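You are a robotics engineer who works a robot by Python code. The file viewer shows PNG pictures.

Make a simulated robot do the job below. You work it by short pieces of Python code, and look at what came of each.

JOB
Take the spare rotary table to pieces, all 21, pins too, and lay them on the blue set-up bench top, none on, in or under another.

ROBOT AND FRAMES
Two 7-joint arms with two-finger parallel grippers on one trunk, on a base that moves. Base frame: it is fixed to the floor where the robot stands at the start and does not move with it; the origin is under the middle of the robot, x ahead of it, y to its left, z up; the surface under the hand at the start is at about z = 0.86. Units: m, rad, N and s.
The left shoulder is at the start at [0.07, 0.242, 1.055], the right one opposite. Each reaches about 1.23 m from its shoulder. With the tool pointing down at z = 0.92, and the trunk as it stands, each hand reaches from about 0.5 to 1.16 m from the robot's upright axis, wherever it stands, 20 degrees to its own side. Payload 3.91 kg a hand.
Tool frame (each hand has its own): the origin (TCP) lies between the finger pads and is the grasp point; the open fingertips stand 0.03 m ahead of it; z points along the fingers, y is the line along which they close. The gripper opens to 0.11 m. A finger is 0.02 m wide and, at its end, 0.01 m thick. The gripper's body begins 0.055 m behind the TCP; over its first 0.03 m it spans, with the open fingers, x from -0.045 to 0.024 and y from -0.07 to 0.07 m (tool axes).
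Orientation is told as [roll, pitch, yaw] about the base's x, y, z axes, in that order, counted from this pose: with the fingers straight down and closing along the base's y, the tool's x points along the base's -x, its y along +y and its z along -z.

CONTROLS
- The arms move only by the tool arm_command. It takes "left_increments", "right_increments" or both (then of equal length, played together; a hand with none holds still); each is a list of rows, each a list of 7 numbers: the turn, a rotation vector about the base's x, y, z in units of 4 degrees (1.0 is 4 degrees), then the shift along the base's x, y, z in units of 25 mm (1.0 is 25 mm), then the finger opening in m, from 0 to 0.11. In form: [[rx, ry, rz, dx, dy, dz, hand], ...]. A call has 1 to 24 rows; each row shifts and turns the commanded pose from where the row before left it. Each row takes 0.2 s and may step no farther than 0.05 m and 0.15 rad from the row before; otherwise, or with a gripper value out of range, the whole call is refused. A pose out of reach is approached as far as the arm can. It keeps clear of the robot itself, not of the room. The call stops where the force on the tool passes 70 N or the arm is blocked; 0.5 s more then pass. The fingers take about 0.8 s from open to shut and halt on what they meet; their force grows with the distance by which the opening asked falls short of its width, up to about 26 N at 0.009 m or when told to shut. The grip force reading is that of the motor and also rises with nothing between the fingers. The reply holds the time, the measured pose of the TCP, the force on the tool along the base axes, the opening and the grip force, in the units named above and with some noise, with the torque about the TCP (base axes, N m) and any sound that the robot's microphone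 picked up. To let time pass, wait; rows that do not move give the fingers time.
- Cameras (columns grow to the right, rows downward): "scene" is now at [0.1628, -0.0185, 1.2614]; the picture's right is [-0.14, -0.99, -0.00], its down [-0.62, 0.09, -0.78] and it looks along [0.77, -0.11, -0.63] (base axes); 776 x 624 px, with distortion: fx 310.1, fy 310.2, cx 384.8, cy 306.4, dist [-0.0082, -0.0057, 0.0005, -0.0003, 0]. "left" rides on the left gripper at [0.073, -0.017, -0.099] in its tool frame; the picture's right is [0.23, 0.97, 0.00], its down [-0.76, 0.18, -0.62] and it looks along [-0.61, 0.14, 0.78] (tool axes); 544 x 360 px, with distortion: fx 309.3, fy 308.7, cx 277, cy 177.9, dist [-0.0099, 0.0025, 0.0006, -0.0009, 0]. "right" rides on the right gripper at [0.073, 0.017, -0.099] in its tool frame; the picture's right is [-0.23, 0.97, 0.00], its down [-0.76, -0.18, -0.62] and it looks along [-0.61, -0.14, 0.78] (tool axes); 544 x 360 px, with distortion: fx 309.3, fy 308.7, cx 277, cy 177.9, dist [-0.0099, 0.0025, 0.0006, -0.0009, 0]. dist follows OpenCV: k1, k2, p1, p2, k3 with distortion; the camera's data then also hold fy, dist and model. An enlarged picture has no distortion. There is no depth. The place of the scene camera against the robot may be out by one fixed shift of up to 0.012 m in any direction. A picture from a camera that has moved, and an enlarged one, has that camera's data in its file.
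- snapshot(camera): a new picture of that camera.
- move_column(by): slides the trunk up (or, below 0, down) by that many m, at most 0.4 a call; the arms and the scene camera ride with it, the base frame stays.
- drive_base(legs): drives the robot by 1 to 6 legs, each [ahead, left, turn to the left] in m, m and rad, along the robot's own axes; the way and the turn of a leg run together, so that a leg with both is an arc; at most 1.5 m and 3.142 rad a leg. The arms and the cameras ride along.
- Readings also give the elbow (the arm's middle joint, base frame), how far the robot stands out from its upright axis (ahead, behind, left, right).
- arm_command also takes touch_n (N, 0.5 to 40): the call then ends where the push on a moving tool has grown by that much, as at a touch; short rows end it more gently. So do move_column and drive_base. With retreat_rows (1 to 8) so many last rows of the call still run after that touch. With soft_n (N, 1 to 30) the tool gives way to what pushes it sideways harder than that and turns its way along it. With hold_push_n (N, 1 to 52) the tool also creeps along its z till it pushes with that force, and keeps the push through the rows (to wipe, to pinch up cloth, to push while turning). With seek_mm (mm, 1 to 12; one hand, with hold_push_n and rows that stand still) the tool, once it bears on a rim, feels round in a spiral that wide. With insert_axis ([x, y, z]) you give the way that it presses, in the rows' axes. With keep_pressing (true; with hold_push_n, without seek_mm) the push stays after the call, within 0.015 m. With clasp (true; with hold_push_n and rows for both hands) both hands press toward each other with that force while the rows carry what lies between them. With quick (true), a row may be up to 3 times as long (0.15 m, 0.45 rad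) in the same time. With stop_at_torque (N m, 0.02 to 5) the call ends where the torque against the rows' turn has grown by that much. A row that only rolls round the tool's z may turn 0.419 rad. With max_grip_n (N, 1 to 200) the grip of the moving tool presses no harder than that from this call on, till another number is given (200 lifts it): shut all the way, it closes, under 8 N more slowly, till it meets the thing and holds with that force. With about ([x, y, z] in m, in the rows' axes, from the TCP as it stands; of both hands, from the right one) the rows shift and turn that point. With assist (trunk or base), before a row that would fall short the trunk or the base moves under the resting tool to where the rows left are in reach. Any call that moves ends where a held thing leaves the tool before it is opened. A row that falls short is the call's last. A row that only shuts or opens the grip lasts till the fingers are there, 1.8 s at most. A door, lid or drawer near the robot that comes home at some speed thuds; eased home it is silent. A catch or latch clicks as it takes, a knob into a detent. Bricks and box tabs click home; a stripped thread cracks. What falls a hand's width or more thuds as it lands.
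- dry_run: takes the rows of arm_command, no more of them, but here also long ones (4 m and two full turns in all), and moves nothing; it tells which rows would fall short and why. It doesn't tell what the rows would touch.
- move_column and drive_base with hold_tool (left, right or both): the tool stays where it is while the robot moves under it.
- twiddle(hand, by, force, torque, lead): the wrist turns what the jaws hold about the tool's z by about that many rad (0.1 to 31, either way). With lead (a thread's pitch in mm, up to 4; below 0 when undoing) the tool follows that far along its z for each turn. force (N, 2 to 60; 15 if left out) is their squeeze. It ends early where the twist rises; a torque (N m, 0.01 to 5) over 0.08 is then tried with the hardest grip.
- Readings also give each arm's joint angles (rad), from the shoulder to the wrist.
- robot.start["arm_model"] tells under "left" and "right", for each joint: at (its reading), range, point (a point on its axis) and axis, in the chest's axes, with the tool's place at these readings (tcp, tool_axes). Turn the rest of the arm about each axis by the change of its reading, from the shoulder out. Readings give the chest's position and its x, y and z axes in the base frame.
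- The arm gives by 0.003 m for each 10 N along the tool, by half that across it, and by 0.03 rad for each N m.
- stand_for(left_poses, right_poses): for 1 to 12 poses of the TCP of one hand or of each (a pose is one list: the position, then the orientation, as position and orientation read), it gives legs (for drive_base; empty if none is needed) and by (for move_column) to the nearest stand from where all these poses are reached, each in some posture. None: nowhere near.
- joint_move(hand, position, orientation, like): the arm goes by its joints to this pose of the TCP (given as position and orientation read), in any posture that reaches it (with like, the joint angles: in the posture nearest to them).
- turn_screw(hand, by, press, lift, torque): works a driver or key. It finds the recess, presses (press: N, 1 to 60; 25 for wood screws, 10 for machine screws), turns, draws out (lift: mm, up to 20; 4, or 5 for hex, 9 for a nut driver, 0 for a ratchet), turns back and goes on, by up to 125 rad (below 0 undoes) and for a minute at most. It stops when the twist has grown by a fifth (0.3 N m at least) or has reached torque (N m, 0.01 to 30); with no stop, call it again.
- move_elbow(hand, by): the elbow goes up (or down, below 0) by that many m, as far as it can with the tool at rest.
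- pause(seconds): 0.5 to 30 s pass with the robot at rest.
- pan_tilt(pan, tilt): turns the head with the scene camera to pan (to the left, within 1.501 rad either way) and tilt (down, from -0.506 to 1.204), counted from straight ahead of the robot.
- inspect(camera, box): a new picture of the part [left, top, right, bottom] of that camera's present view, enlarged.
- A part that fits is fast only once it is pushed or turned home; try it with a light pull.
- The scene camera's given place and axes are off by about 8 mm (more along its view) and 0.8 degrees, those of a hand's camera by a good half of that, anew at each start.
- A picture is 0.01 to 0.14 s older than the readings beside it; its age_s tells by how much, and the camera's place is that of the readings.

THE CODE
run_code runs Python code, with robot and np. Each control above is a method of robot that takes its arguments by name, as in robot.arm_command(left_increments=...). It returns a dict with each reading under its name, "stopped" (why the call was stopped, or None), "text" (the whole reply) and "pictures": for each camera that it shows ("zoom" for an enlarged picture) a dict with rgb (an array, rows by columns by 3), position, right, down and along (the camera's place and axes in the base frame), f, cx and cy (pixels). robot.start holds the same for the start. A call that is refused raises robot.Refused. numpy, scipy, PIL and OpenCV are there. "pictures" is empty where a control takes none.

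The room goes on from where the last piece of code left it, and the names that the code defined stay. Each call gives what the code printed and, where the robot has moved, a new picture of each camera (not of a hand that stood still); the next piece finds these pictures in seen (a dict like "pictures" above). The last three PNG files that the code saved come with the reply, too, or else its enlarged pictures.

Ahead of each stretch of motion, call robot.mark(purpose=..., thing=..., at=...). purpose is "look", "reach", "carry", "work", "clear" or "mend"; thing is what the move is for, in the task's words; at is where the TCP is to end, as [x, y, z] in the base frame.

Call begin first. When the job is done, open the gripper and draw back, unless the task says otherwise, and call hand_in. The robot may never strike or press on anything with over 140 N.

Request:
begin()

```text
The code runs in /workdir/runs/start0.
time_s: 0.0
left_position: [0.8453, 0.0218, 1.2269]
left_orientation: [0.002, -0.001, 0.0]
left_force: [-0.3, -0.7, 0.3]
left_wrist_torque: [-0.03, -0.02, 0.01]
left_gripper_width: 0.1102
left_grip_force: 0.0
left_joint angles: [1.838, 0.34, -1.26, 1.293, -1.426, 2.012, -2.117]
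left_elbow: [0.5705, 0.3896, 1.2034]
right_position: [0.5272, -0.5202, 1.1589]
right_orientation: [-0.001, 0.0, 0.0]
right_force: [-0.6, 0.1, 0.1]
right_wrist_torque: [0.0, 0.02, 0.03]
right_gripper_width: 0.11
right_grip_force: 0.1
right_joint angles: [0.162, 2.011, 0.176, 2.053, 2.112, -1.651, 0.508]
right_elbow: [0.0673, -0.7305, 1.2934]
trunk travel left (down, up): [-0.5, 0.44]
robot x, y, heading: [-0.0015, 0.0004, 0.001]
stands out: [0.909, 0.27, 0.481, 0.831]
chest position: [0.0095, -0.0041, 1.0552]
chest axes: [[1.0, 0.0, -0.0081], [0.0, 1.0, 0.0034], [0.0081, -0.0034, 1.0]]
head pan, tilt: [-0.14, 0.672]
at 0 s; pictures: scene, right, left
```

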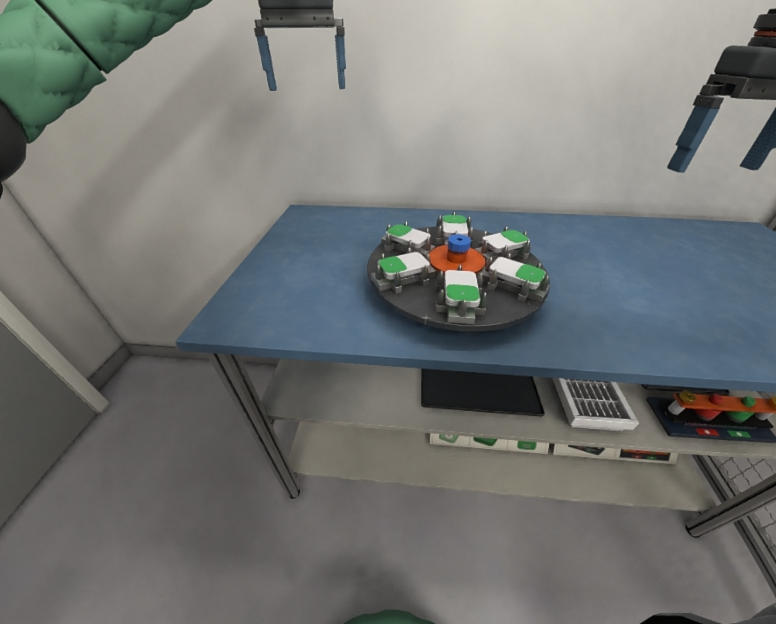

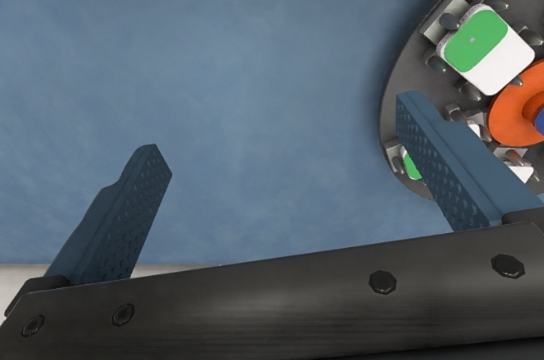

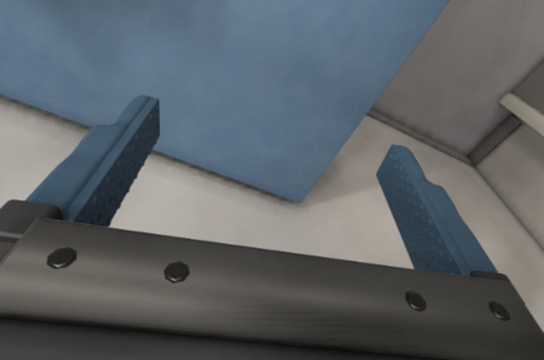

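```python
r=robot.inspect(camera="scene", box=[355,190,565,350])
z=r['pictures']['zoom']
print({k:(v if k!='rgb' else v.shape) for k,v in z.items()})
print(robot.start.keys())
for c,p in robot.start['pictures'].items():
    print(c,{k:(v if k!='rgb' else v.shape) for k,v in p.items()})
print(robot.start['arm_model'])
```

```text
{'position': array([ 0.1628, -0.0185,  1.2614]), 'right': array([-0.1383, -0.9904, -0.0022]), 'down': array([-0.6223,  0.0887, -0.7777]), 'along': array([ 0.7704, -0.1062, -0.6286]), 'f': 1139.7, 'cx': 109.4, 'cy': 449.1, 'age_s': 0.051, 'rgb': (628, 776, 3)}
dict_keys(['stopped', 'text', 'time_s', 'left_position', 'left_orientation', 'left_force', 'left_wrist_torque', 'left_gripper_width', 'left_grip_force', 'left_joint angles', 'left_elbow', 'right_position', 'right_orientation', 'right_force', 'right_wrist_torque', 'right_gripper_width', 'right_grip_force', 'right_joint angles', 'right_elbow', 'trunk travel left (down, up)', 'robot x, y, heading', 'stands out', 'chest position', 'chest axes', 'head pan, tilt', 'pictures', 'arm_model'])
scene {'position': array([ 0.1628, -0.0185,  1.2614]), 'right': array([-0.1383, -0.9904, -0.0022]), 'down': array([-0.6223,  0.0887, -0.7777]), 'along': array([ 0.7704, -0.1062, -0.6286]), 'f': 310.1, 'cx': 384.8, 'cy': 306.4, 'fy': 310.2, 'dist': array([-0.0082, -0.0057,  0.0005, -0.0003,  0.    ]), 'model': 'radial', 'age_s': 0.051, 'rgb': (624, 776, 3)}
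right {'position': array([ 0.4535, -0.5033,  1.2582]), 'right': array([2.258e-01, 9.742e-01, 5.000e-04]), 'down': array([ 0.7618, -0.1769,  0.6231]), 'along': array([ 0.6071, -0.1403, -0.7821]), 'f': 309.3, 'cx': 277.0, 'cy': 177.9, 'fy': 308.7, 'dist': array([-0.0099,  0.0025,  0.0006, -0.0009,  0.    ]), 'model': 'radial', 'age_s': 0.051, 'rgb': (360, 544, 3)}
left {'position': array([0.7713, 0.0044, 1.3246]), 'right': array([-0.2267,  0.974 ,  0.0019]), 'down': array([0.7627, 0.1763, 0.6222]), 'along': array([ 0.6057,  0.1424, -0.7828]), 'f': 309.3, 'cx': 277.0, 'cy': 177.9, 'fy': 308.7, 'dist': array([-0.0099,  0.0025,  0.0006, -0.0009,  0.    ]), 'model': 'radial', 'age_s': 0.036, 'rgb': (360, 544, 3)}
{'left': {'at': [1.8387, 0.34086, -1.261, 1.29242, -1.42541, 2.01236, -2.11743], 'range': [[-1.15192, 2.96706], [-0.40143, 2.56563], [-2.56563, 2.56563], [0.03491, 2.51327], [-2.86234, 2.86234], [-2.00713, 2.00713], [-3.00197, 3.00197]], 'point': [[0.0614, 0.1594, 0.0007], [0.0614, 0.246, 0.0004], [0.2086, 0.3004, 0.0419], [0.5601, 0.394, 0.1529], [0.6643, 0.2922, 0.2282], [0.8217, 0.0309, 0.3771], [0.8226, 0.0306, 0.3221]], 'axis': [[0.0, -1.0, 0.0034], [-0.2725, 0.0032, 0.9622], [-0.9068, -0.3351, -0.2557], [0.3576, -0.2904, -0.8876], [-0.4638, 0.7698, -0.4386], [0.8539, 0.5204, 0.0105], [-0.0155, 0.0053, 0.9999]], 'slides': [False, False, False, False, False, False, False], 'tcp': [0.8247, 0.0299, 0.1871], 'tool_axes': [[-0.9999, -0.0007, -0.0155], [-0.0006, 1.0, -0.0053], [0.0155, -0.0053, -0.9999]]}, 'right': {'at': [0.16284, 2.01079, 0.17541, 2.05233, 2.11255, -1.65073, 0.50737], 'range': [[-1.15192, 2.96706], [-0.40143, 2.56563], [-2.56563, 2.56563], [0.03491, 2.51327], [-2.86234, 2.86234], [-2.00713, 2.00713], [-3.00197, 3.00197]], 'point': [[0.0614, -0.1523,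 0.0018], [0.0614, -0.239, 0.002], [0.0497, -0.3855, 0.0706], [0.0572, -0.7247, 0.2427], [0.21, -0.6756, 0.2766], [0.5052, -0.5109, 0.3073], [0.5061, -0.5112, 0.2523]], 'axis': [[0.0, -1.0, 0.0034], [-0.9854, -0.0005, -0.1702], [-0.0725, -0.9033, 0.4228], [-0.3236, 0.4223, 0.8467], [0.8697, 0.4853, 0.0904], [0.4862, -0.8738, 0.0126], [0.0154, -0.0059, -0.9999]], 'slides': [False, False, False, False, False, False, False], 'tcp': [0.5081, -0.512, 0.1173], 'tool_axes': [[-0.9999, -0.0005, -0.0154], [-0.0004, 1.0, -0.0059], [0.0154, -0.0059, -0.9999]]}}
at 0 s; pictures: 002_zoom.png
```

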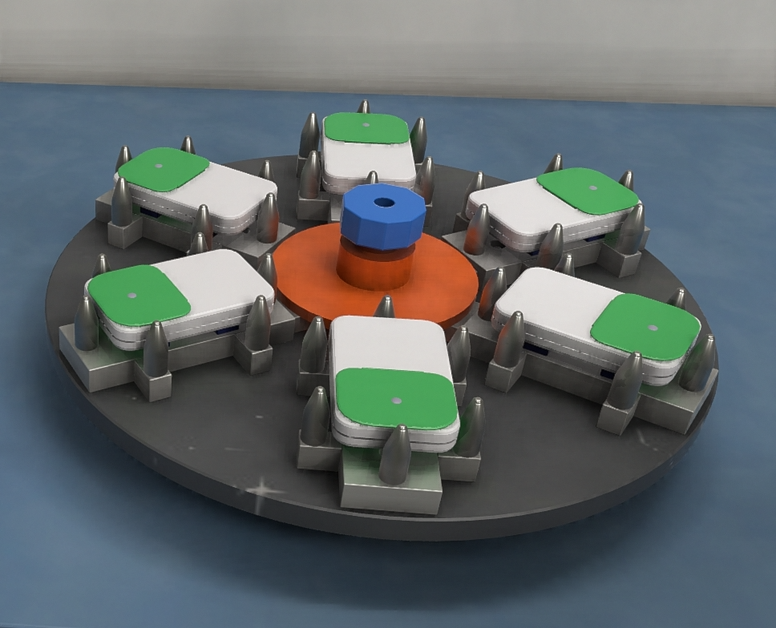

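```python
for b in ([420,225,500,290],[420,265,500,340],[360,235,440,310]):
    r=robot.inspect(camera="scene", box=b)
```

```text
at 0 s; pictures: 003_zoom.png, 004_zoom.png, 005_zoom.png
```

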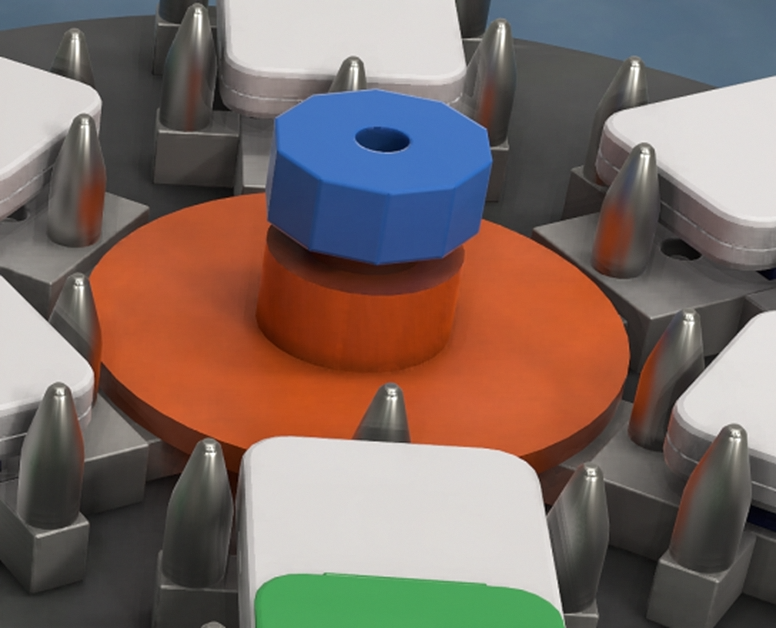

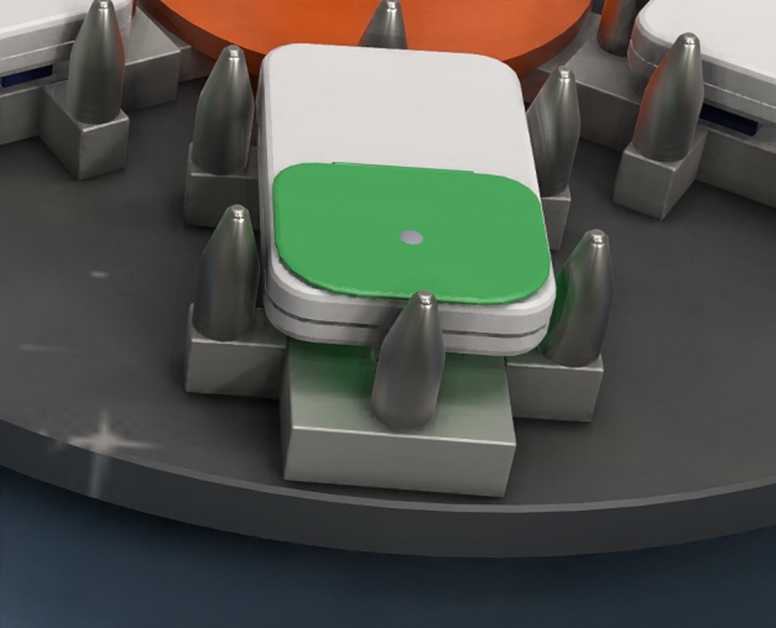

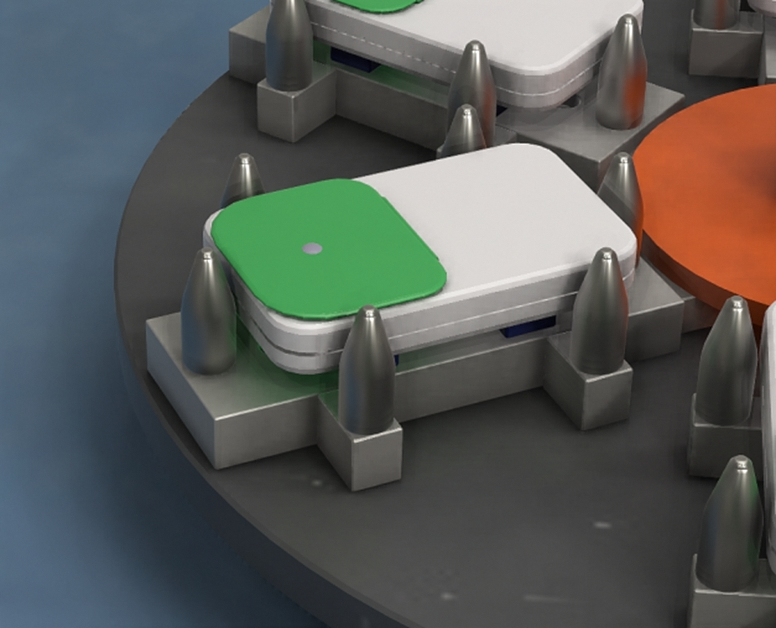

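```python
r=robot.inspect(camera="right", box=[370,0,544,130])
r=robot.inspect(camera="right", box=[370,90,544,220])
r=robot.inspect(camera="scene", box=[400,340,776,520])
```

```text
at 0 s; pictures: 006_zoom.png, 007_zoom.png, 008_zoom.png
```

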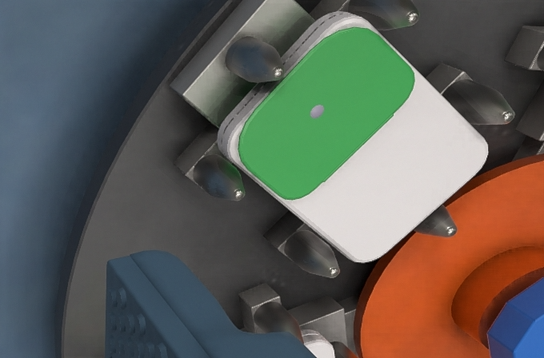

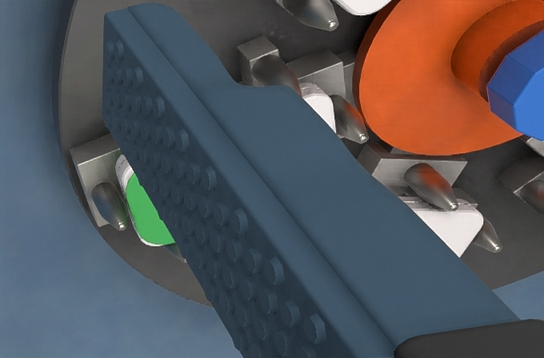

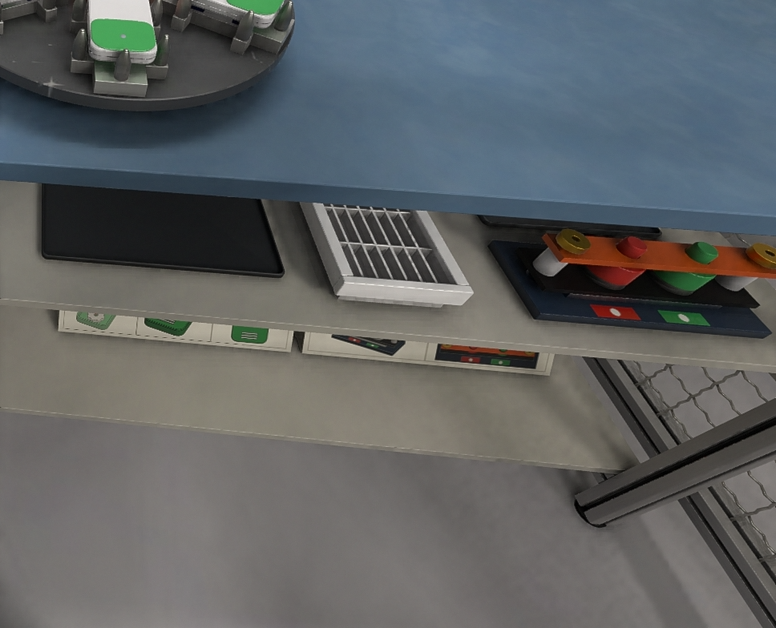

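```python
import cv2
from PIL import Image, ImageDraw
from scipy.spatial.transform import Rotation as Rot
np.set_printoptions(precision=4, suppress=True, linewidth=160)
def ray(p,u,v):
    f=p['f']; fy=p.get('fy',f)
    if 'dist' in p and p['dist'] is not None:
        K=np.array([[f,0,p['cx']],[0,fy,p['cy']],[0,0,1.]])
        x,y=cv2.undistortPoints(np.array([[[u,v]]],float),K,np.array(p['dist'],float))[0,0]
    else:
        x=(u-p['cx'])/f; y=(v-p['cy'])/fy
    d=x*np.array(p['right'])+y*np.array(p['down'])+np.array(p['along'])
    return np.array(p['position'],float), d/np.linalg.norm(d)
def onz(p,u,v,z):
    o,d=ray(p,u,v); return o+d*(z-o[2])/d[2]
def proj(p,X):
    X=np.atleast_2d(np.array(X,float))-np.array(p['position'])
    c=np.stack([X@p['right'],X@p['down'],X@p['along']],1)
    f=p['f']; fy=p.get('fy',f)
    x=c[:,0]/c[:,2]; y=c[:,1]/c[:,2]
    if 'dist' in p and p['dist'] is not None:
        k1,k2,p1,p2,k3=p['dist']; r2=x*x+y*y; g=1+k1*r2+k2*r2**2+k3*r2**3
        x,y=x*g+2*p1*x*y+p2*(r2+2*x*x), y*g+p1*(r2+2*y*y)+2*p2*x*y
    return np.stack([f*x+p['cx'],fy*y+p['cy']],1)
def tri(obs):
    A=np.zeros((3,3)); b=np.zeros(3); L=[]
    for p,u,v in obs:
        o,d=ray(p,u,v); M=np.eye(3)-np.outer(d,d); A+=M; b+=M@o; L.append((o,M))
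    X=np.linalg.solve(A,b)
    return X,[float(np.linalg.norm(M@(X-o))) for o,M in L]
S0=robot.start['pictures']['scene']; R0=robot.start['pictures']['right']; L0=robot.start['pictures']['left']
for uv in [(177,342),(291,205),(765,222),(775,379)]:
    print(uv,onz(S0,*uv,0.86))
print('left cam corner',onz(L0,303,202,0.86), tri([(S0,291,205),(L0,303,202)]))
ZA=robot.inspect(camera="scene", box=[355,190,565,350])['pictures']['zoom']
ZR=robot.inspect(camera="right", box=[370,0,544,130])['pictures']['zoom']
print('dot front',tri([(ZA,396.5,400.5),(ZR,317,112)]))
print('pin front outer',tri([(ZA,403,427),(ZR,279,73)]))
print('pin front inner',tri([(ZA,388,297),(ZR,452,231)]))
```

```text
(177, 342) [0.6064 0.3011 0.86  ]
(291, 205) [1.256  0.1589 0.86  ]
(765, 222) [ 0.9129 -1.3665  0.86  ]
(775, 379) [ 0.3787 -0.6917  0.86  ]
left cam corner [1.1803 0.1551 0.86  ] (array([1.1438, 0.1411, 0.9013]), [0.0005071705659234493, 0.0005071705659234708])
dot front (array([ 0.6345, -0.2675,  0.8592]), [0.031615168921164685, 0.031615168921164644])
pin front outer (array([ 0.6225, -0.275 ,  0.8443]), [0.03743951899990412, 0.03743951899990398])
pin front inner (array([ 0.661 , -0.2498,  0.9236]), [0.017548824161393743, 0.01754882416139383])
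at 0 s; pictures: 009_zoom.png, 010_zoom.png
```

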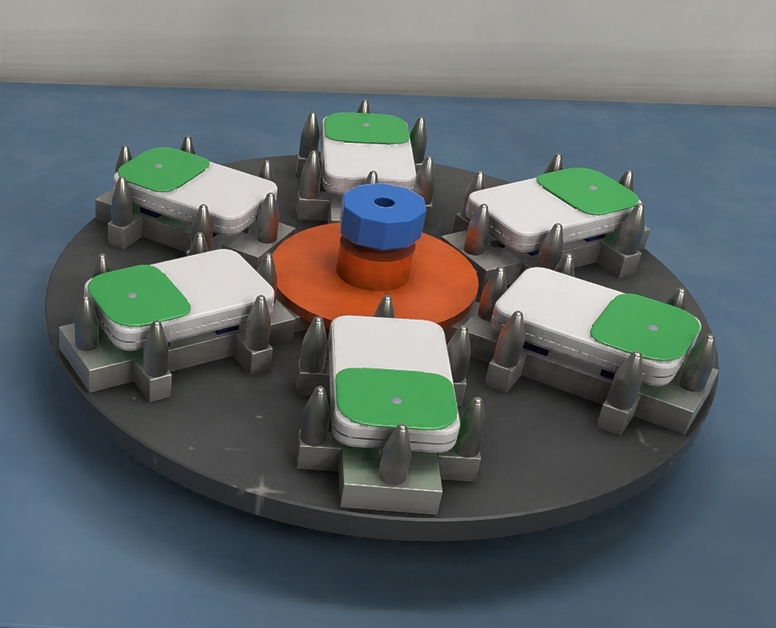

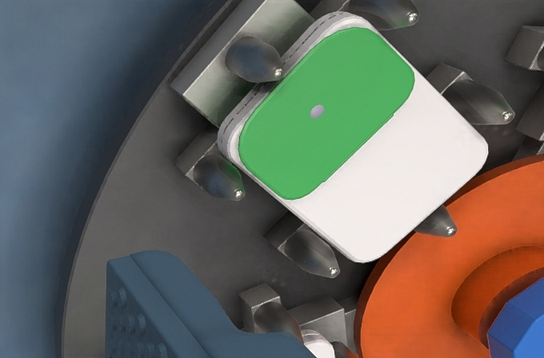

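```python
print('dot FR',tri([(ZA,653,328),(ZR,317,112)]))
print('pin outer',tri([(ZA,711,337),(ZR,279,73)]))
print('pin inner',tri([(ZA,501,269),(ZR,452,231)]))
print('pin near outer',tri([(ZA,636,354),(ZR,412,16)]))
print('pin near inner',tri([(ZA,519,312),(ZR,508,116)]))
print('pin far outer',tri([(ZA,681,290),(ZR,239,194)]))
print('pin far inner',tri([(ZA,570,255),(ZR,335,272)]))
dots=[(396.5,400.5),(653,328),(593,188),(366,125),(158.5,166),(132,296)]
for z in (0.93,0.94,0.95,0.96):
    P=np.array([onz(ZA,*d,z) for d in dots]); c=P.mean(0)
    print(z,c,np.linalg.norm(P-c,axis=1),np.degrees(np.arctan2(*(P-c)[:,1::-1].T)))
```

```text
dot FR (array([ 0.5751, -0.3409,  0.9608]), [0.007703513409382836, 0.0077035134093829056])
pin outer (array([ 0.5572, -0.358 ,  0.9663]), [0.0072901636310814, 0.007290163631081424])
pin inner (array([ 0.6293, -0.2869,  0.9645]), [0.008827434950135297, 0.008827434950135382])
pin near outer (array([ 0.5504, -0.3183,  0.9646]), [0.00785642279953734, 0.007856422799537487])
pin near inner (array([ 0.59  , -0.2794,  0.9647]), [0.008485814414028122, 0.008485814414028257])
pin far outer (array([ 0.5964, -0.3656,  0.9662]), [0.008401586214306207, 0.008401586214306138])
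pin far inner (array([ 0.6359, -0.3267,  0.9657]), [0.008853792484597214, 0.008853792484597101])
0.93 [ 0.7461 -0.2623  0.93  ] [0.1654 0.1619 0.1637 0.167  0.1625 0.163 ] [ 164.617  -135.9951  -74.4244  -15.3286   44.4224  106.0531]
0.94 [ 0.7285 -0.2549  0.94  ] [0.1604 0.157  0.1587 0.1619 0.1576 0.1581] [ 164.617  -135.9951  -74.4244  -15.3286   44.4224  106.0531]
0.95 [ 0.7109 -0.2476  0.95  ] [0.1555 0.1521 0.1538 0.1569 0.1527 0.1532] [ 164.617  -135.9951  -74.4244  -15.3286   44.4224  106.0531]
0.96 [ 0.6933 -0.2402  0.96  ] [0.1505 0.1472 0.1489 0.1519 0.1478 0.1483] [ 164.617  -135.9951  -74.4244  -15.3286   44.4224  106.0531]
at 0 s; pictures: none, as the robot has not moved
```

```python
from scipy.spatial.transform import Slerp
import pickle, time
RD=np.diag([-1.,1.,-1.])
def Rrpy(o): return Rot.from_euler('xyz',o).as_matrix()@RD
def Ryaw(deg,pitch=0,roll=0): return Rrpy([np.radians(roll),np.radians(pitch),np.radians(deg)])
def rpy(R): return Rot.from_matrix(R@RD.T).as_euler('xyz')
ST={'last':robot.start}
GR={'left':0.11,'right':0.11}
def pose(h,r=None):
    r=r or ST['last']
    return np.array(r[h+'_position'],float), Rrpy(r[h+'_orientation'])
def upd(r):
    if 'left_position' in r: ST['last']=r
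    return r
def plan(h,wps,v=0.042,w=0.13,blend=0.05,start=None,g0=None,acc=2.0,vend=None,n=None):
    """wps: list of (pos,R or None,grip or None). Smooth rows through them."""
    p0,R0_=start if start is not None else pose(h)
    P=[p0];Rs=[R0_];G=[GR[h] if g0 is None else g0]
    for p,R,g in wps:
        P.append(np.array(p,float) if p is not None else P[-1]);Rs.append(R if R is not None else Rs[-1]);G.append(g if g is not None else G[-1])
    P=np.array(P);G=np.array(G);m=len(P)-1
    sl=Slerp(np.arange(m+1),Rot.from_matrix(np.array(Rs)))
    ts=np.linspace(0,m,200*m+1)
    D=np.stack([np.interp(ts,np.arange(m+1),P[:,i]) for i in range(3)],1)
    for k in range(1,m):
        la=np.linalg.norm(P[k]-P[k-1]);lb=np.linalg.norm(P[k+1]-P[k])
        if la<1e-6 or lb<1e-6: continue
        b=blend[k-1] if isinstance(blend,(list,tuple)) else blend
        a_=min(b,0.5*la)/la;b_=min(b,0.5*lb)/lb
        if a_<1e-6 or b_<1e-6: continue
        A=P[k]+(P[k-1]-P[k])*a_;B=P[k]+(P[k+1]-P[k])*b_
        idx=np.where((ts>=k-a_)&(ts<=k+b_))[0]
        s=np.where(ts[idx]<k,0.5*(ts[idx]-(k-a_))/a_,0.5+0.5*(ts[idx]-k)/b_)[:,None]
        D[idx]=(1-s)**2*A+2*s*(1-s)*P[k]+s**2*B
    RR=sl(ts)
    ds=np.maximum(np.linalg.norm(np.diff(D,axis=0),axis=1)/v,(RR[1:]*RR[:-1].inv()).magnitude()/w)+1e-9
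    s=np.concatenate([[0],np.cumsum(ds)]);L=s[-1]
    N=n or max(1,int(np.ceil(L+acc if L>acc else 2*np.sqrt(L*acc))))
    prof=np.minimum(1,np.minimum((np.arange(N)+0.5)/acc,(N-np.arange(N)-0.5)/acc)) if acc>0 else np.ones(N)
    sk=np.concatenate([[0],np.cumsum(prof)])/prof.sum()*L
    tk=np.interp(sk,s,ts)
    Pk=np.stack([np.interp(tk,ts,D[:,i]) for i in range(3)],1);Rk=sl(np.clip(tk,0,m));Gk=np.interp(tk,np.arange(m+1),G)
    rows=[]
    for i in range(N):
        rv=(Rk[i+1]*Rk[i].inv()).as_rotvec()/np.radians(4)
        rows.append([*map(float,rv),*map(float,(Pk[i+1]-Pk[i])/0.025),float(np.clip(Gk[i+1],0,0.11))])
    return rows
def brief(r,hs=('left','right')):
    for h in hs:
        print(h,'p',np.array(r[h+'_position']),'rpy',np.round(np.degrees(r[h+'_orientation']),1),'F',r[h+'_force'],'T',r[h+'_wrist_torque'],'w',r[h+'_gripper_width'],'gf',r[h+'_grip_force'])
    print('  t',r['time_s'],'stopped:',r['stopped'], [l for l in r['text'].split('\n') if 'sound' in l.lower() or 'heard' in l.lower()])
def run(h,rows,quiet=False,**kw):
    r=None
    for i in range(0,len(rows),24):
        r=upd(robot.arm_command(**{h+'_increments':rows[i:i+24]},**kw))
        GR[h]=rows[i:i+24][-1][6]
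        if r['stopped']: break
    if not quiet: brief(r,(h,))
    return r
def go(h,wps,v=0.042,w=0.13,blend=0.05,acc=2.0,**kw):
    return run(h,plan(h,wps,v=v,w=w,blend=blend,acc=acc),**kw)
def dry(h,wps,**kw):
    rows=plan(h,wps,**kw)
    if len(rows)>24: rows=plan(h,wps,**{**kw,'n':24})
    r=robot.dry_run(**{h+'_increments':rows}); print(len(rows),r['text']); return r
def grip(h,g,**kw): return run(h,[[0,0,0,0,0,0,g]],**kw)
dry('right',[((0.592,-0.325,1.09),Ryaw(44),0.085),((0.592,-0.325,0.97),None,None)])
dry('left',[((0.66,-0.12,1.09),Ryaw(-75),0.085),((0.66,-0.12,0.97),None,None)])
```

```text
11 every row is in reach
15 every row is in reach
at 0 s; pictures: scene
```

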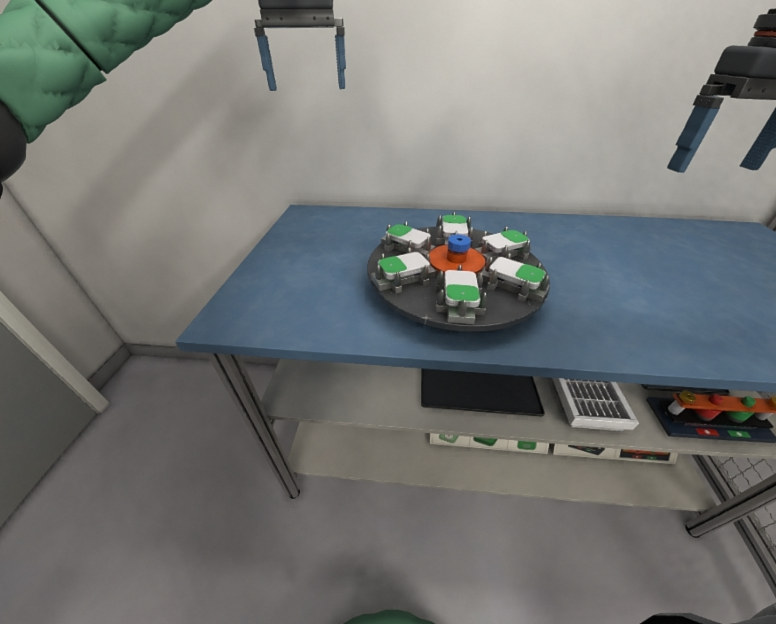

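```python
def zoom(cam,box): return robot.inspect(camera=cam,box=[int(b) for b in box])['pictures']['zoom']
def save(p,name,pts=None,lines=None,scale=1):
    im=Image.fromarray(np.array(p['rgb'] if isinstance(p,dict) else p).astype(np.uint8))
    if scale!=1: im=im.resize((int(im.width*scale),int(im.height*scale)),Image.LANCZOS)
    d=ImageDraw.Draw(im)
    if pts is not None:
        for u,v in (proj(p,pts)+0.5)*scale-0.5: d.line([u-4,v,u+4,v],fill=(255,0,0)); d.line([u,v-4,u,v+4],fill=(255,0,0))
    if lines is not None:
        for L in lines: d.line([tuple(q) for q in (proj(p,L)+0.5)*scale-0.5],fill=(255,255,0))
    im.save(name)
def tips(h,r=None):
    r=r or ST['last']; p,R=pose(h,r); w=r[h+'_gripper_width']/2
    return np.array([p+R@np.array([x,s*(w+t),0.03]) for x in(-0.01,0.01) for s in(-1,1) for t in (0,0.01)])
ZS_L=zoom('scene',[240,10,370,114]); ZS_R=zoom('scene',[646,80,776,184])
save(ZS_L,'a.png',tips('left')); save(ZS_R,'b.png',tips('right')); save(R0,'c.png',tips('right'),scale=2)
S0z=[zoom('scene',b) for b in ([355,195,485,300],[435,195,565,300],[355,245,485,350],[435,245,565,350])]
R0z=[zoom('right',b) for b in ([408,0,544,90],[408,60,544,150],[370,130,506,220])]
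```

```text
at 0 s; pictures: a.png, b.png, c.png
```

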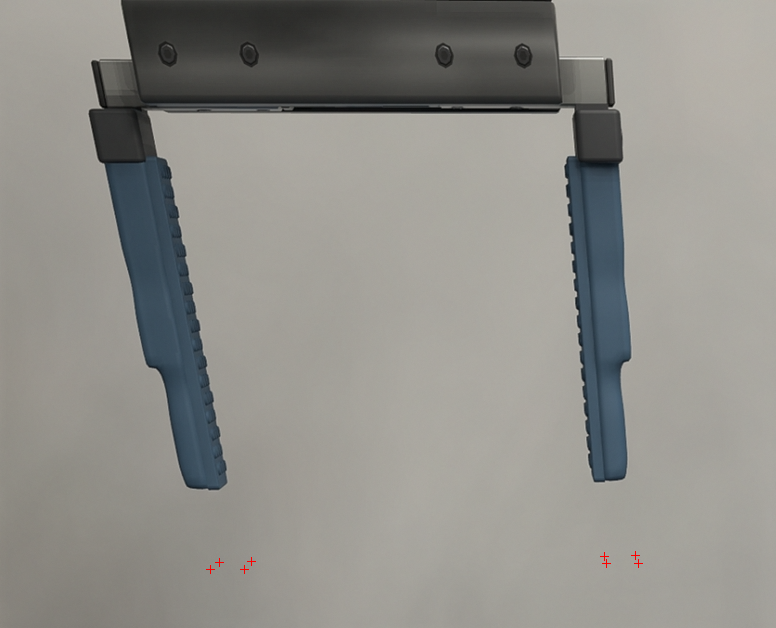

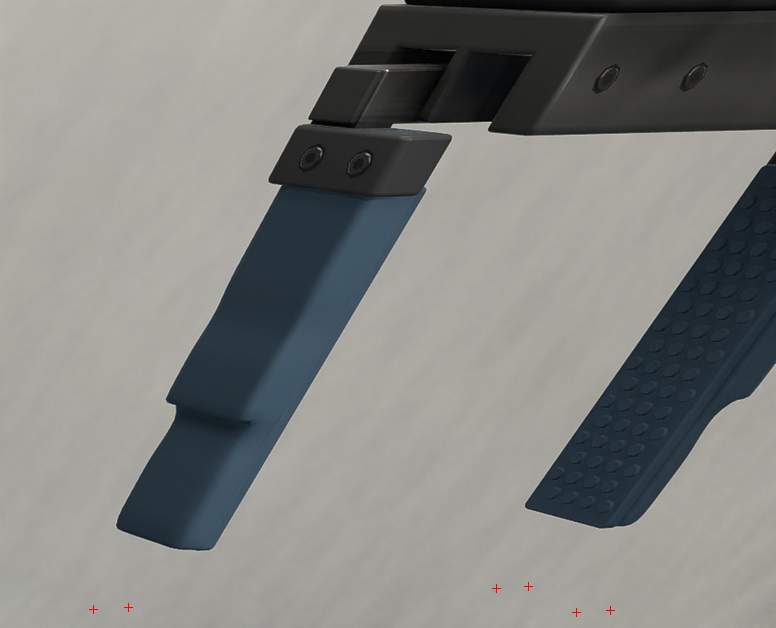

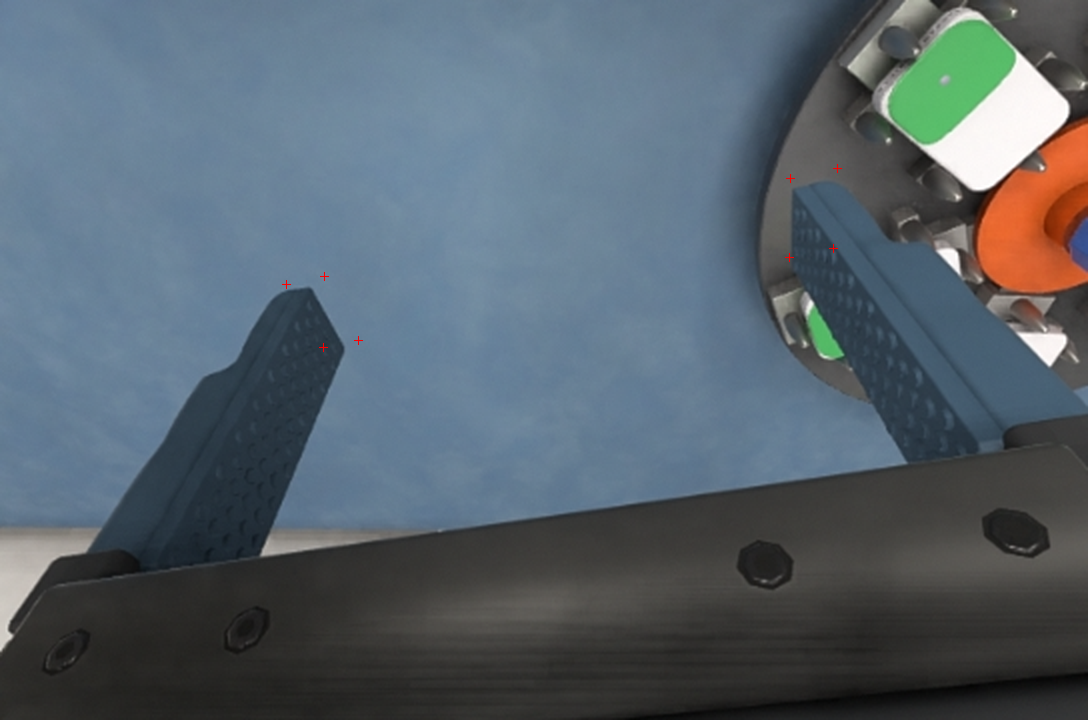

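```python
robot.mark(purpose='reach',thing='front-right workpiece of the rotary table',at=[0.592,-0.325,0.97])
r=go('right',[((0.585,-0.332,1.085),Ryaw(44),0.085)])
R1=r['pictures']['right']; rR1=r; S1=r['pictures']['scene']
print(r['text'])
```

```text
right p [ 0.5824 -0.3323  1.0878] rpy [ 0.1  0.1 44. ] F [0.1, 0.2, -0.4] T [-0.03, -0.01, -0.03] w 0.085 gf 0.1
  t 3.3 stopped: None []
Traceback (most recent call last):
  File "code8", line 4, in <module>
    R1=r['pictures']['right']; rR1=r; S1=r['pictures']['scene']
       ~~~~~~~~~~~~~^^^^^^^^^
KeyError: 'right'
at 3 s; pictures: scene, right
```

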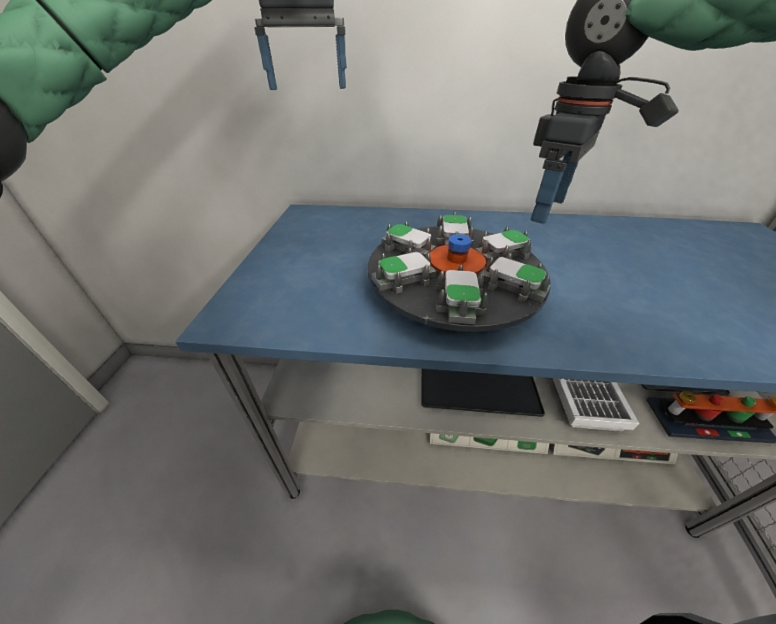

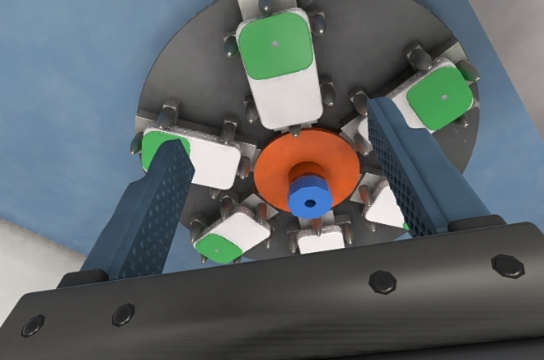

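```python
print(r['text']); print(r['pictures'].keys())
r=upd(robot.snapshot(camera='right')); print(r['text'])
rR1=r; R1=r['pictures']['right']
R1z=[zoom('right',b) for b in ([180,0,400,146],[200,110,420,256],[324,20,544,166])]
```

```text
time_s: 3.3
left_position: [0.8454, 0.022, 1.227]
left_orientation: [0.002, 0.001, 0.0]
left_force: [-0.4, -0.2, -0.8]
left_wrist_torque: [0.0, -0.02, -0.02]
left_gripper_width: 0.1102
left_grip_force: 0.0
left_joint angles: [1.84, 0.339, -1.262, 1.293, -1.424, 2.014, -2.115]
left_elbow: [0.5695, 0.3876, 1.2034]
right_position: [0.5824, -0.3323, 1.0878]
right_orientation: [0.001, 0.002, 0.768]
right_force: [0.1, 0.2, -0.4]
right_wrist_torque: [-0.03, -0.01, -0.03]
right_gripper_width: 0.085
right_grip_force: 0.1
right_joint angles: [-0.316, 2.224, 0.543, 2.157, 2.161, -1.349, 0.033]
right_elbow: [0.2068, -0.6615, 1.371]
right joints allow a turn about the tool's z of: [3.142, -3.142]
trunk travel left (down, up): [-0.5, 0.44]
robot x, y, heading: [-0.0015, 0.0004, 0.001]
stands out: [0.909, 0.27, 0.482, 0.764]
chest position: [0.0108, -0.0026, 1.0543]
chest axes: [[1.0, 0.0, -0.0089], [0.0, 1.0, 0.0024], [0.0089, -0.0024, 1.0]]
head pan, tilt: [-0.14, 0.672]
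dict_keys([])
taken
at 3 s; pictures: 026_zoom.png, 027_zoom.png, 028_zoom.png
```

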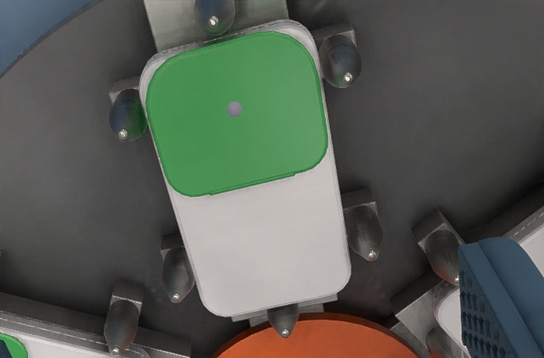

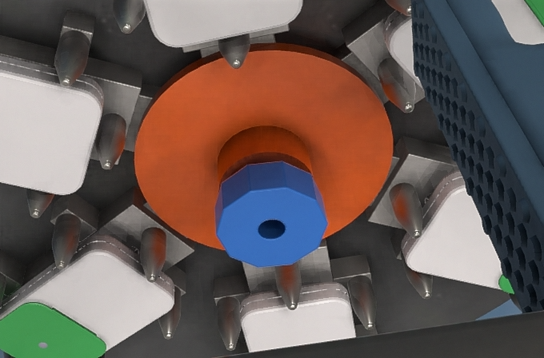

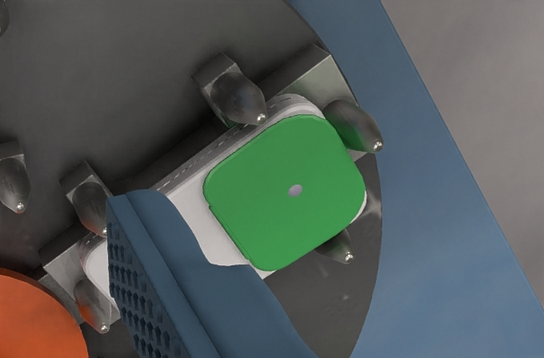

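```python
p,R=pose('right',ST['last']) if 'right_position' in ST['last'] else (None,None)
print(p+R@np.array([0.073,0.017,-0.099]),R1['position'])
p0,R0_=pose('right',robot.start); print(R0_.T@(R0['position']-p0), R0_.T@np.array([R0['right'],R0['down'],R0['along']]).T)
print(R.T@(R1['position']-p), R.T@np.array([R1['right'],R1['down'],R1['along']]).T)
p0,R0_=pose('left',robot.start); print(R0_.T@(L0['position']-p0), R0_.T@np.array([L0['right'],L0['down'],L0['along']]).T)
RF1=zoom('right',[130,120,236,190]); RF2=zoom('right',[335,85,456,165]); SF1=zoom('scene',[505,140,615,228])
```

```text
[ 0.5183 -0.3707  1.187 ] [ 0.5178 -0.3711  1.187 ]
[ 0.0737  0.0168 -0.0993] [[-0.2258 -0.7618 -0.6071]
 [ 0.9742 -0.1775 -0.1395]
 [-0.0015 -0.6229  0.7822]]
[ 0.0736  0.0171 -0.099 ] [[-0.2258 -0.761  -0.6084]
 [ 0.9742 -0.1765 -0.1409]
 [-0.0002 -0.6244  0.7811]]
[ 0.0739 -0.0172 -0.0978] [[ 0.2267 -0.7633 -0.6049]
 [ 0.974   0.1775  0.1408]
 [-0.0002 -0.6211  0.7837]]
at 3 s; pictures: 029_zoom.png, 030_zoom.png, 031_zoom.png
```

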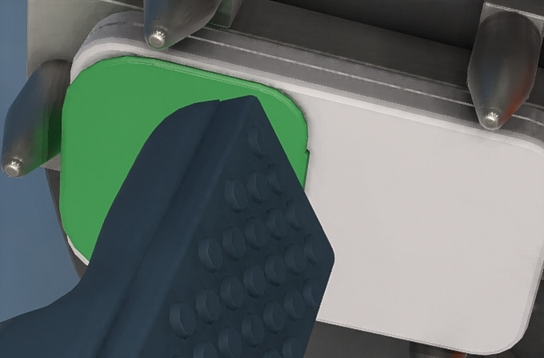

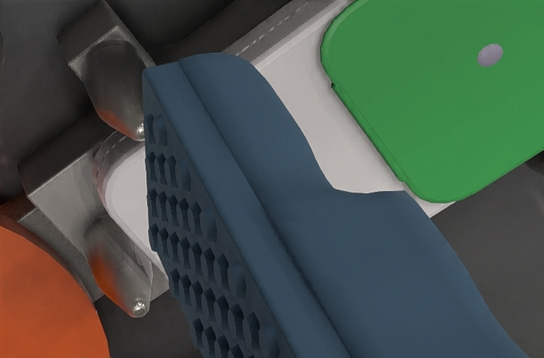

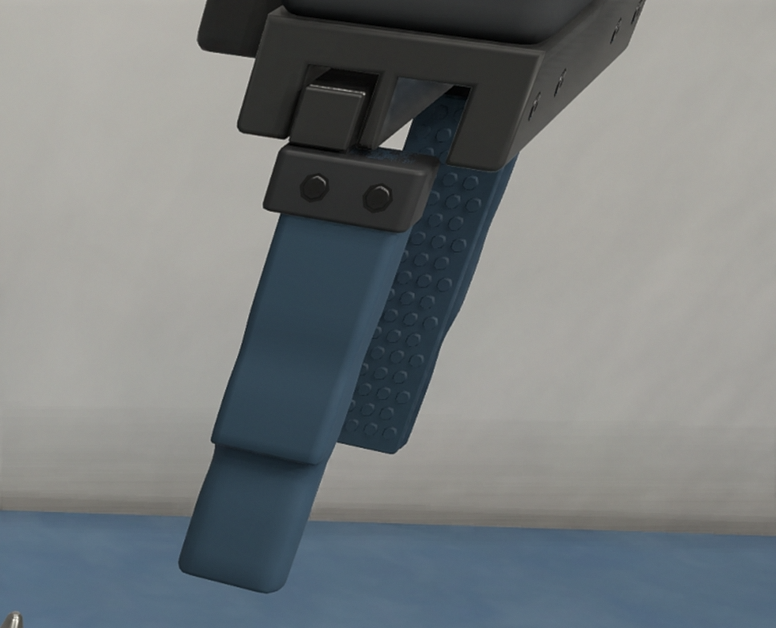

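```python
from scipy.optimize import least_squares
CAL={'scene':np.zeros(6),'right':np.zeros(6),'left':np.zeros(6)}
def fix(p,cam,c=None):
    c=CAL[cam] if c is None else c
    A=np.array([p['right'],p['down'],p['along']],float).T
    B=A@Rot.from_rotvec(c[:3]).as_matrix()
    q=dict(p); q['position']=np.array(p['position'])+A@c[3:]; q['right'],q['down'],q['along']=B.T
    return q
NI={'FR':0,'BR':1,'B':2,'BL':3,'FL':4,'F':5}
def npt(m,n,k):
    cx,cy,th,zt,rO,rI,rso,rsi,w,rd,zd,zk=m[:12]
    if k=='K': return np.array([cx,cy,zk])
    a=th+NI[n]*np.pi/3; e=np.array([np.cos(a),np.sin(a),0]); t=np.array([-np.sin(a),np.cos(a),0])
    r_,t_,z_={'O':(rO,0,zt),'I':(rI,0,zt),'so+':(rso,w,zt),'so-':(rso,-w,zt),'si+':(rsi,w,zt),'si-':(rsi,-w,zt),'d':(rd,0,zd)}[k]
    return np.array([cx,cy,z_])+r_*e+t_*t
OBS=[]
def add(p,cam,d):
    for key,uv in d.items():
        n,k=key.split(); OBS.append((p,cam,n,k,np.array(uv,float)))
add(ZA,'scene',{'F O':(403,428),'F I':(388,298),'F so+':(478,399),'F so-':(320,389),'F si+':(466,329),'F si-':(319,319),'FR O':(711,338),'FR I':(501,270),'FR so+':(681,291),'FR so-':(636,355),'FR si+':(570,256),'FR si-':(519,313),
 'BR I':(485,205),'BR si+':(480,173),'BR so+':(558,154),'BR O':(631,169),'BR so-':(641,204),'BR si-':(559,224),'B O':(364,101),'B I':(373,173),'B so+':(311,114),'B so-':(422,118),'B si+':(313,152),'B si-':(429,158),
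 'BL O':(125,147),'BL I':(274,194),'BL so+':(122,178),'BL so-':(189,137),'BL si+':(204,206),'BL si-':(267,161),'FL O':(83,297),'FL I':(269,255),'FL so+':(158,321),'FL so-':(102,256),'FL si+':(261,297),'FL si-':(199,234),
 'F d':(396.5,400.5),'FR d':(653,328),'BR d':(593,188),'B d':(366,125),'BL d':(158.5,166),'FL d':(132,296),'F K':(384,202)})
add(ZR,'right',{'FR d':(317,112),'FR O':(279,73),'FR I':(452,231),'FR so-':(412,16),'FR si-':(508,116),'FR so+':(239,194),'FR si+':(335,272)})
add(R1z[0],'right',{'FR O':(213,21),'FR I':(285,333),'FR d':(235,109),'FR so+':(122,133),'FR so-':(347,77),'FR si+':(176,296),'FR si-':(373,254)})
add(R1z[1],'right',{'BR si-':(66,82),'BR I':(106,165),'BR si+':(35,215),'B si-':(60,263),'B I':(152,277),'B si+':(167,334),'B d':(43,345),'BL I':(293,305),'BL si-':(228,349),'BL si+':(371,327),'FL I':(416,235),'FL si-':(428,295),'F I':(409,107),'F K':(272,229)})
add(R1z[2],'right',{'F O':(379,146),'F so+':(261,118),'F so-':(348,258),'F I':(105,328),'F d':(295,191)})
add(RF1,'right',{'BR O':(14,167),'BR so-':(157,38),'BR si-':(491,119)})
FOBS=[]
def addf(p,cam,h,r,d):
    P,R=pose(h,r); w=r[h+'_gripper_width']/2
    for (sx,sy),uv in d.items(): FOBS.append((p,cam,P,R,w,sx,sy,np.array(uv,float)))
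rR1=ST['last']
addf(R0,'right','right',robot.start,{(1,-1):(155.3,143.8),(-1,-1):(171.8,173.8),(1,1):(396.2,94.8),(-1,1):(396.8,133.8)})
addf(RF1,'right','right',rR1,{(1,-1):(254,95),(-1,-1):(335,257)}); addf(RF2,'right','right',rR1,{(1,1):(142,68),(-1,1):(149,250)})
addf(ZS_L,'scene','left',robot.start,{(1,1):(219,489),(1,-1):(594,481)}); addf(ZS_R,'scene','right',robot.start,{(-1,-1):(526,507),(1,-1):(602,527)}); addf(SF1,'scene','right',rR1,{(1,-1):(397,453)})
def res(x,show=False):
    m=x[:12]; cal={'scene':x[12:18],'right':x[18:24],'left':x[24:30]}; fy,fz,fx=x[30:33]
    out=[]
    for p,cam,n,k,uv in OBS:
        q=fix(p,cam,cal[cam]); X=npt(m,n,k); e=(proj(q,X)[0]-uv)/p['f']*((X-q['position'])@q['along'])
        out+=list(e/(0.0012 if k=='d' else 0.0006))
        if show and np.linalg.norm(e)>0.001: print(cam,n,k,e*1000)
    for p,cam,P,R,w,sx,sy,uv in FOBS:
        q=fix(p,cam,cal[cam]); X=P+R@np.array([sx*(0.01+fx),sy*(w+fy),0.03+fz]); e=(proj(q,X)[0]-uv)/p['f']*((X-q['position'])@q['along'])
        out+=list(e/(0.001 if cam=='scene' else 0.0004))
        if show: print('finger',cam,sx,sy,e*1000)
    for cam,(sr,st) in {'scene':(0.012,0.012),'right':(0.007,0.004),'left':(0.007,0.004)}.items(): out+=list(cal[cam][:3]/sr)+list(cal[cam][3:]/st)
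    out+=[fy/0.001,fz/0.002,fx/0.001]
    return np.array(out)
x0=np.r_[0.70,-0.24,np.radians(-136),0.965,0.175,0.07,0.15,0.095,0.033,0.15,0.96,1.0,np.zeros(21)]
sol=least_squares(res,x0,loss='soft_l1'); X_=sol.x; res(X_,True)
sd=np.sqrt(np.diag(np.linalg.inv(sol.jac.T@sol.jac)))
print(X_[:12],np.degrees(X_[2]),'\n',sd[:12]); print(X_[12:18],X_[18:24],X_[30:],sd[18:24],sd[30:])
```

```text
scene F si+ [-0.9339 -0.3651]
scene BR O [-0.6839  1.6382]
scene B so+ [ 1.0224 -0.4963]
scene BL I [-1.8325  0.1116]
scene FL O [1.1515 0.3645]
right B si- [0.2793 1.1317]
right B si+ [0.622  1.0291]
right BL si- [ 1.332  -0.6772]
finger right 1 -1 [-0.1081 -0.0378]
finger right -1 -1 [0.371  0.6206]
finger right 1 1 [0.0389 0.038 ]
finger right -1 1 [-0.6128 -0.2184]
finger right 1 -1 [-0.0466 -0.0673]
finger right -1 -1 [-0.0665  0.1056]
finger right 1 1 [0.0811 0.235 ]
finger right -1 1 [ 0.0777 -1.215 ]
finger scene 1 1 [ 0.0555 -0.2478]
finger scene 1 -1 [0.0017 0.0665]
finger scene -1 -1 [-0.6007 -0.0823]
finger scene 1 -1 [0.412  0.3409]
finger scene 1 -1 [-0.045  -0.2773]
[ 0.6743 -0.2364 -2.3603  0.9526  0.1689  0.0673  0.1458  0.0902  0.0338  0.1438  0.9476  0.9689] -135.23470835130522 
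 [0.0006 0.0004 0.0018 0.0023 0.0005 0.0003 0.0004 0.0003 0.0001 0.0006 0.0023 0.0023]
[-0.0176  0.      0.0044  0.0014  0.0079  0.0033] [-0.0091  0.0107 -0.0028 -0.0002 -0.0035  0.0019] [ 0.0008 -0.0011 -0.0002] [0.0019 0.0027 0.0012 0.0005 0.0014 0.0018] [0.0002 0.0022 0.0002]
at 3 s; pictures: none, as the robot has not moved
```

```python
M=X_[:12].copy(); CAL['scene']=X_[12:18].copy(); CAL['right']=X_[18:24].copy()
def Z(cam,box): return fix(zoom(cam,box),cam)
def loc(n,X):
    a=M[2]+NI[n]*np.pi/3; e=np.array([np.cos(a),np.sin(a)]); t=np.array([-np.sin(a),np.cos(a)]); d=np.array(X[:2])-M[:2]
    return np.array([d@e,d@t,X[2]])
def wld(n,r,t,z):
    a=M[2]+NI[n]*np.pi/3; return np.array([M[0]+r*np.cos(a)-t*np.sin(a),M[1]+r*np.sin(a)+t*np.cos(a),z])
A1=Z('scene',[420,265,510,338]); A2=Z('right',[390,25,500,98]); A3=Z('scene',[478,245,560,311])
save(A1,'a.png');save(A2,'b.png',scale=1.5);save(A3,'c.png')
```

```text
at 3 s; pictures: a.png, b.png, c.png
```

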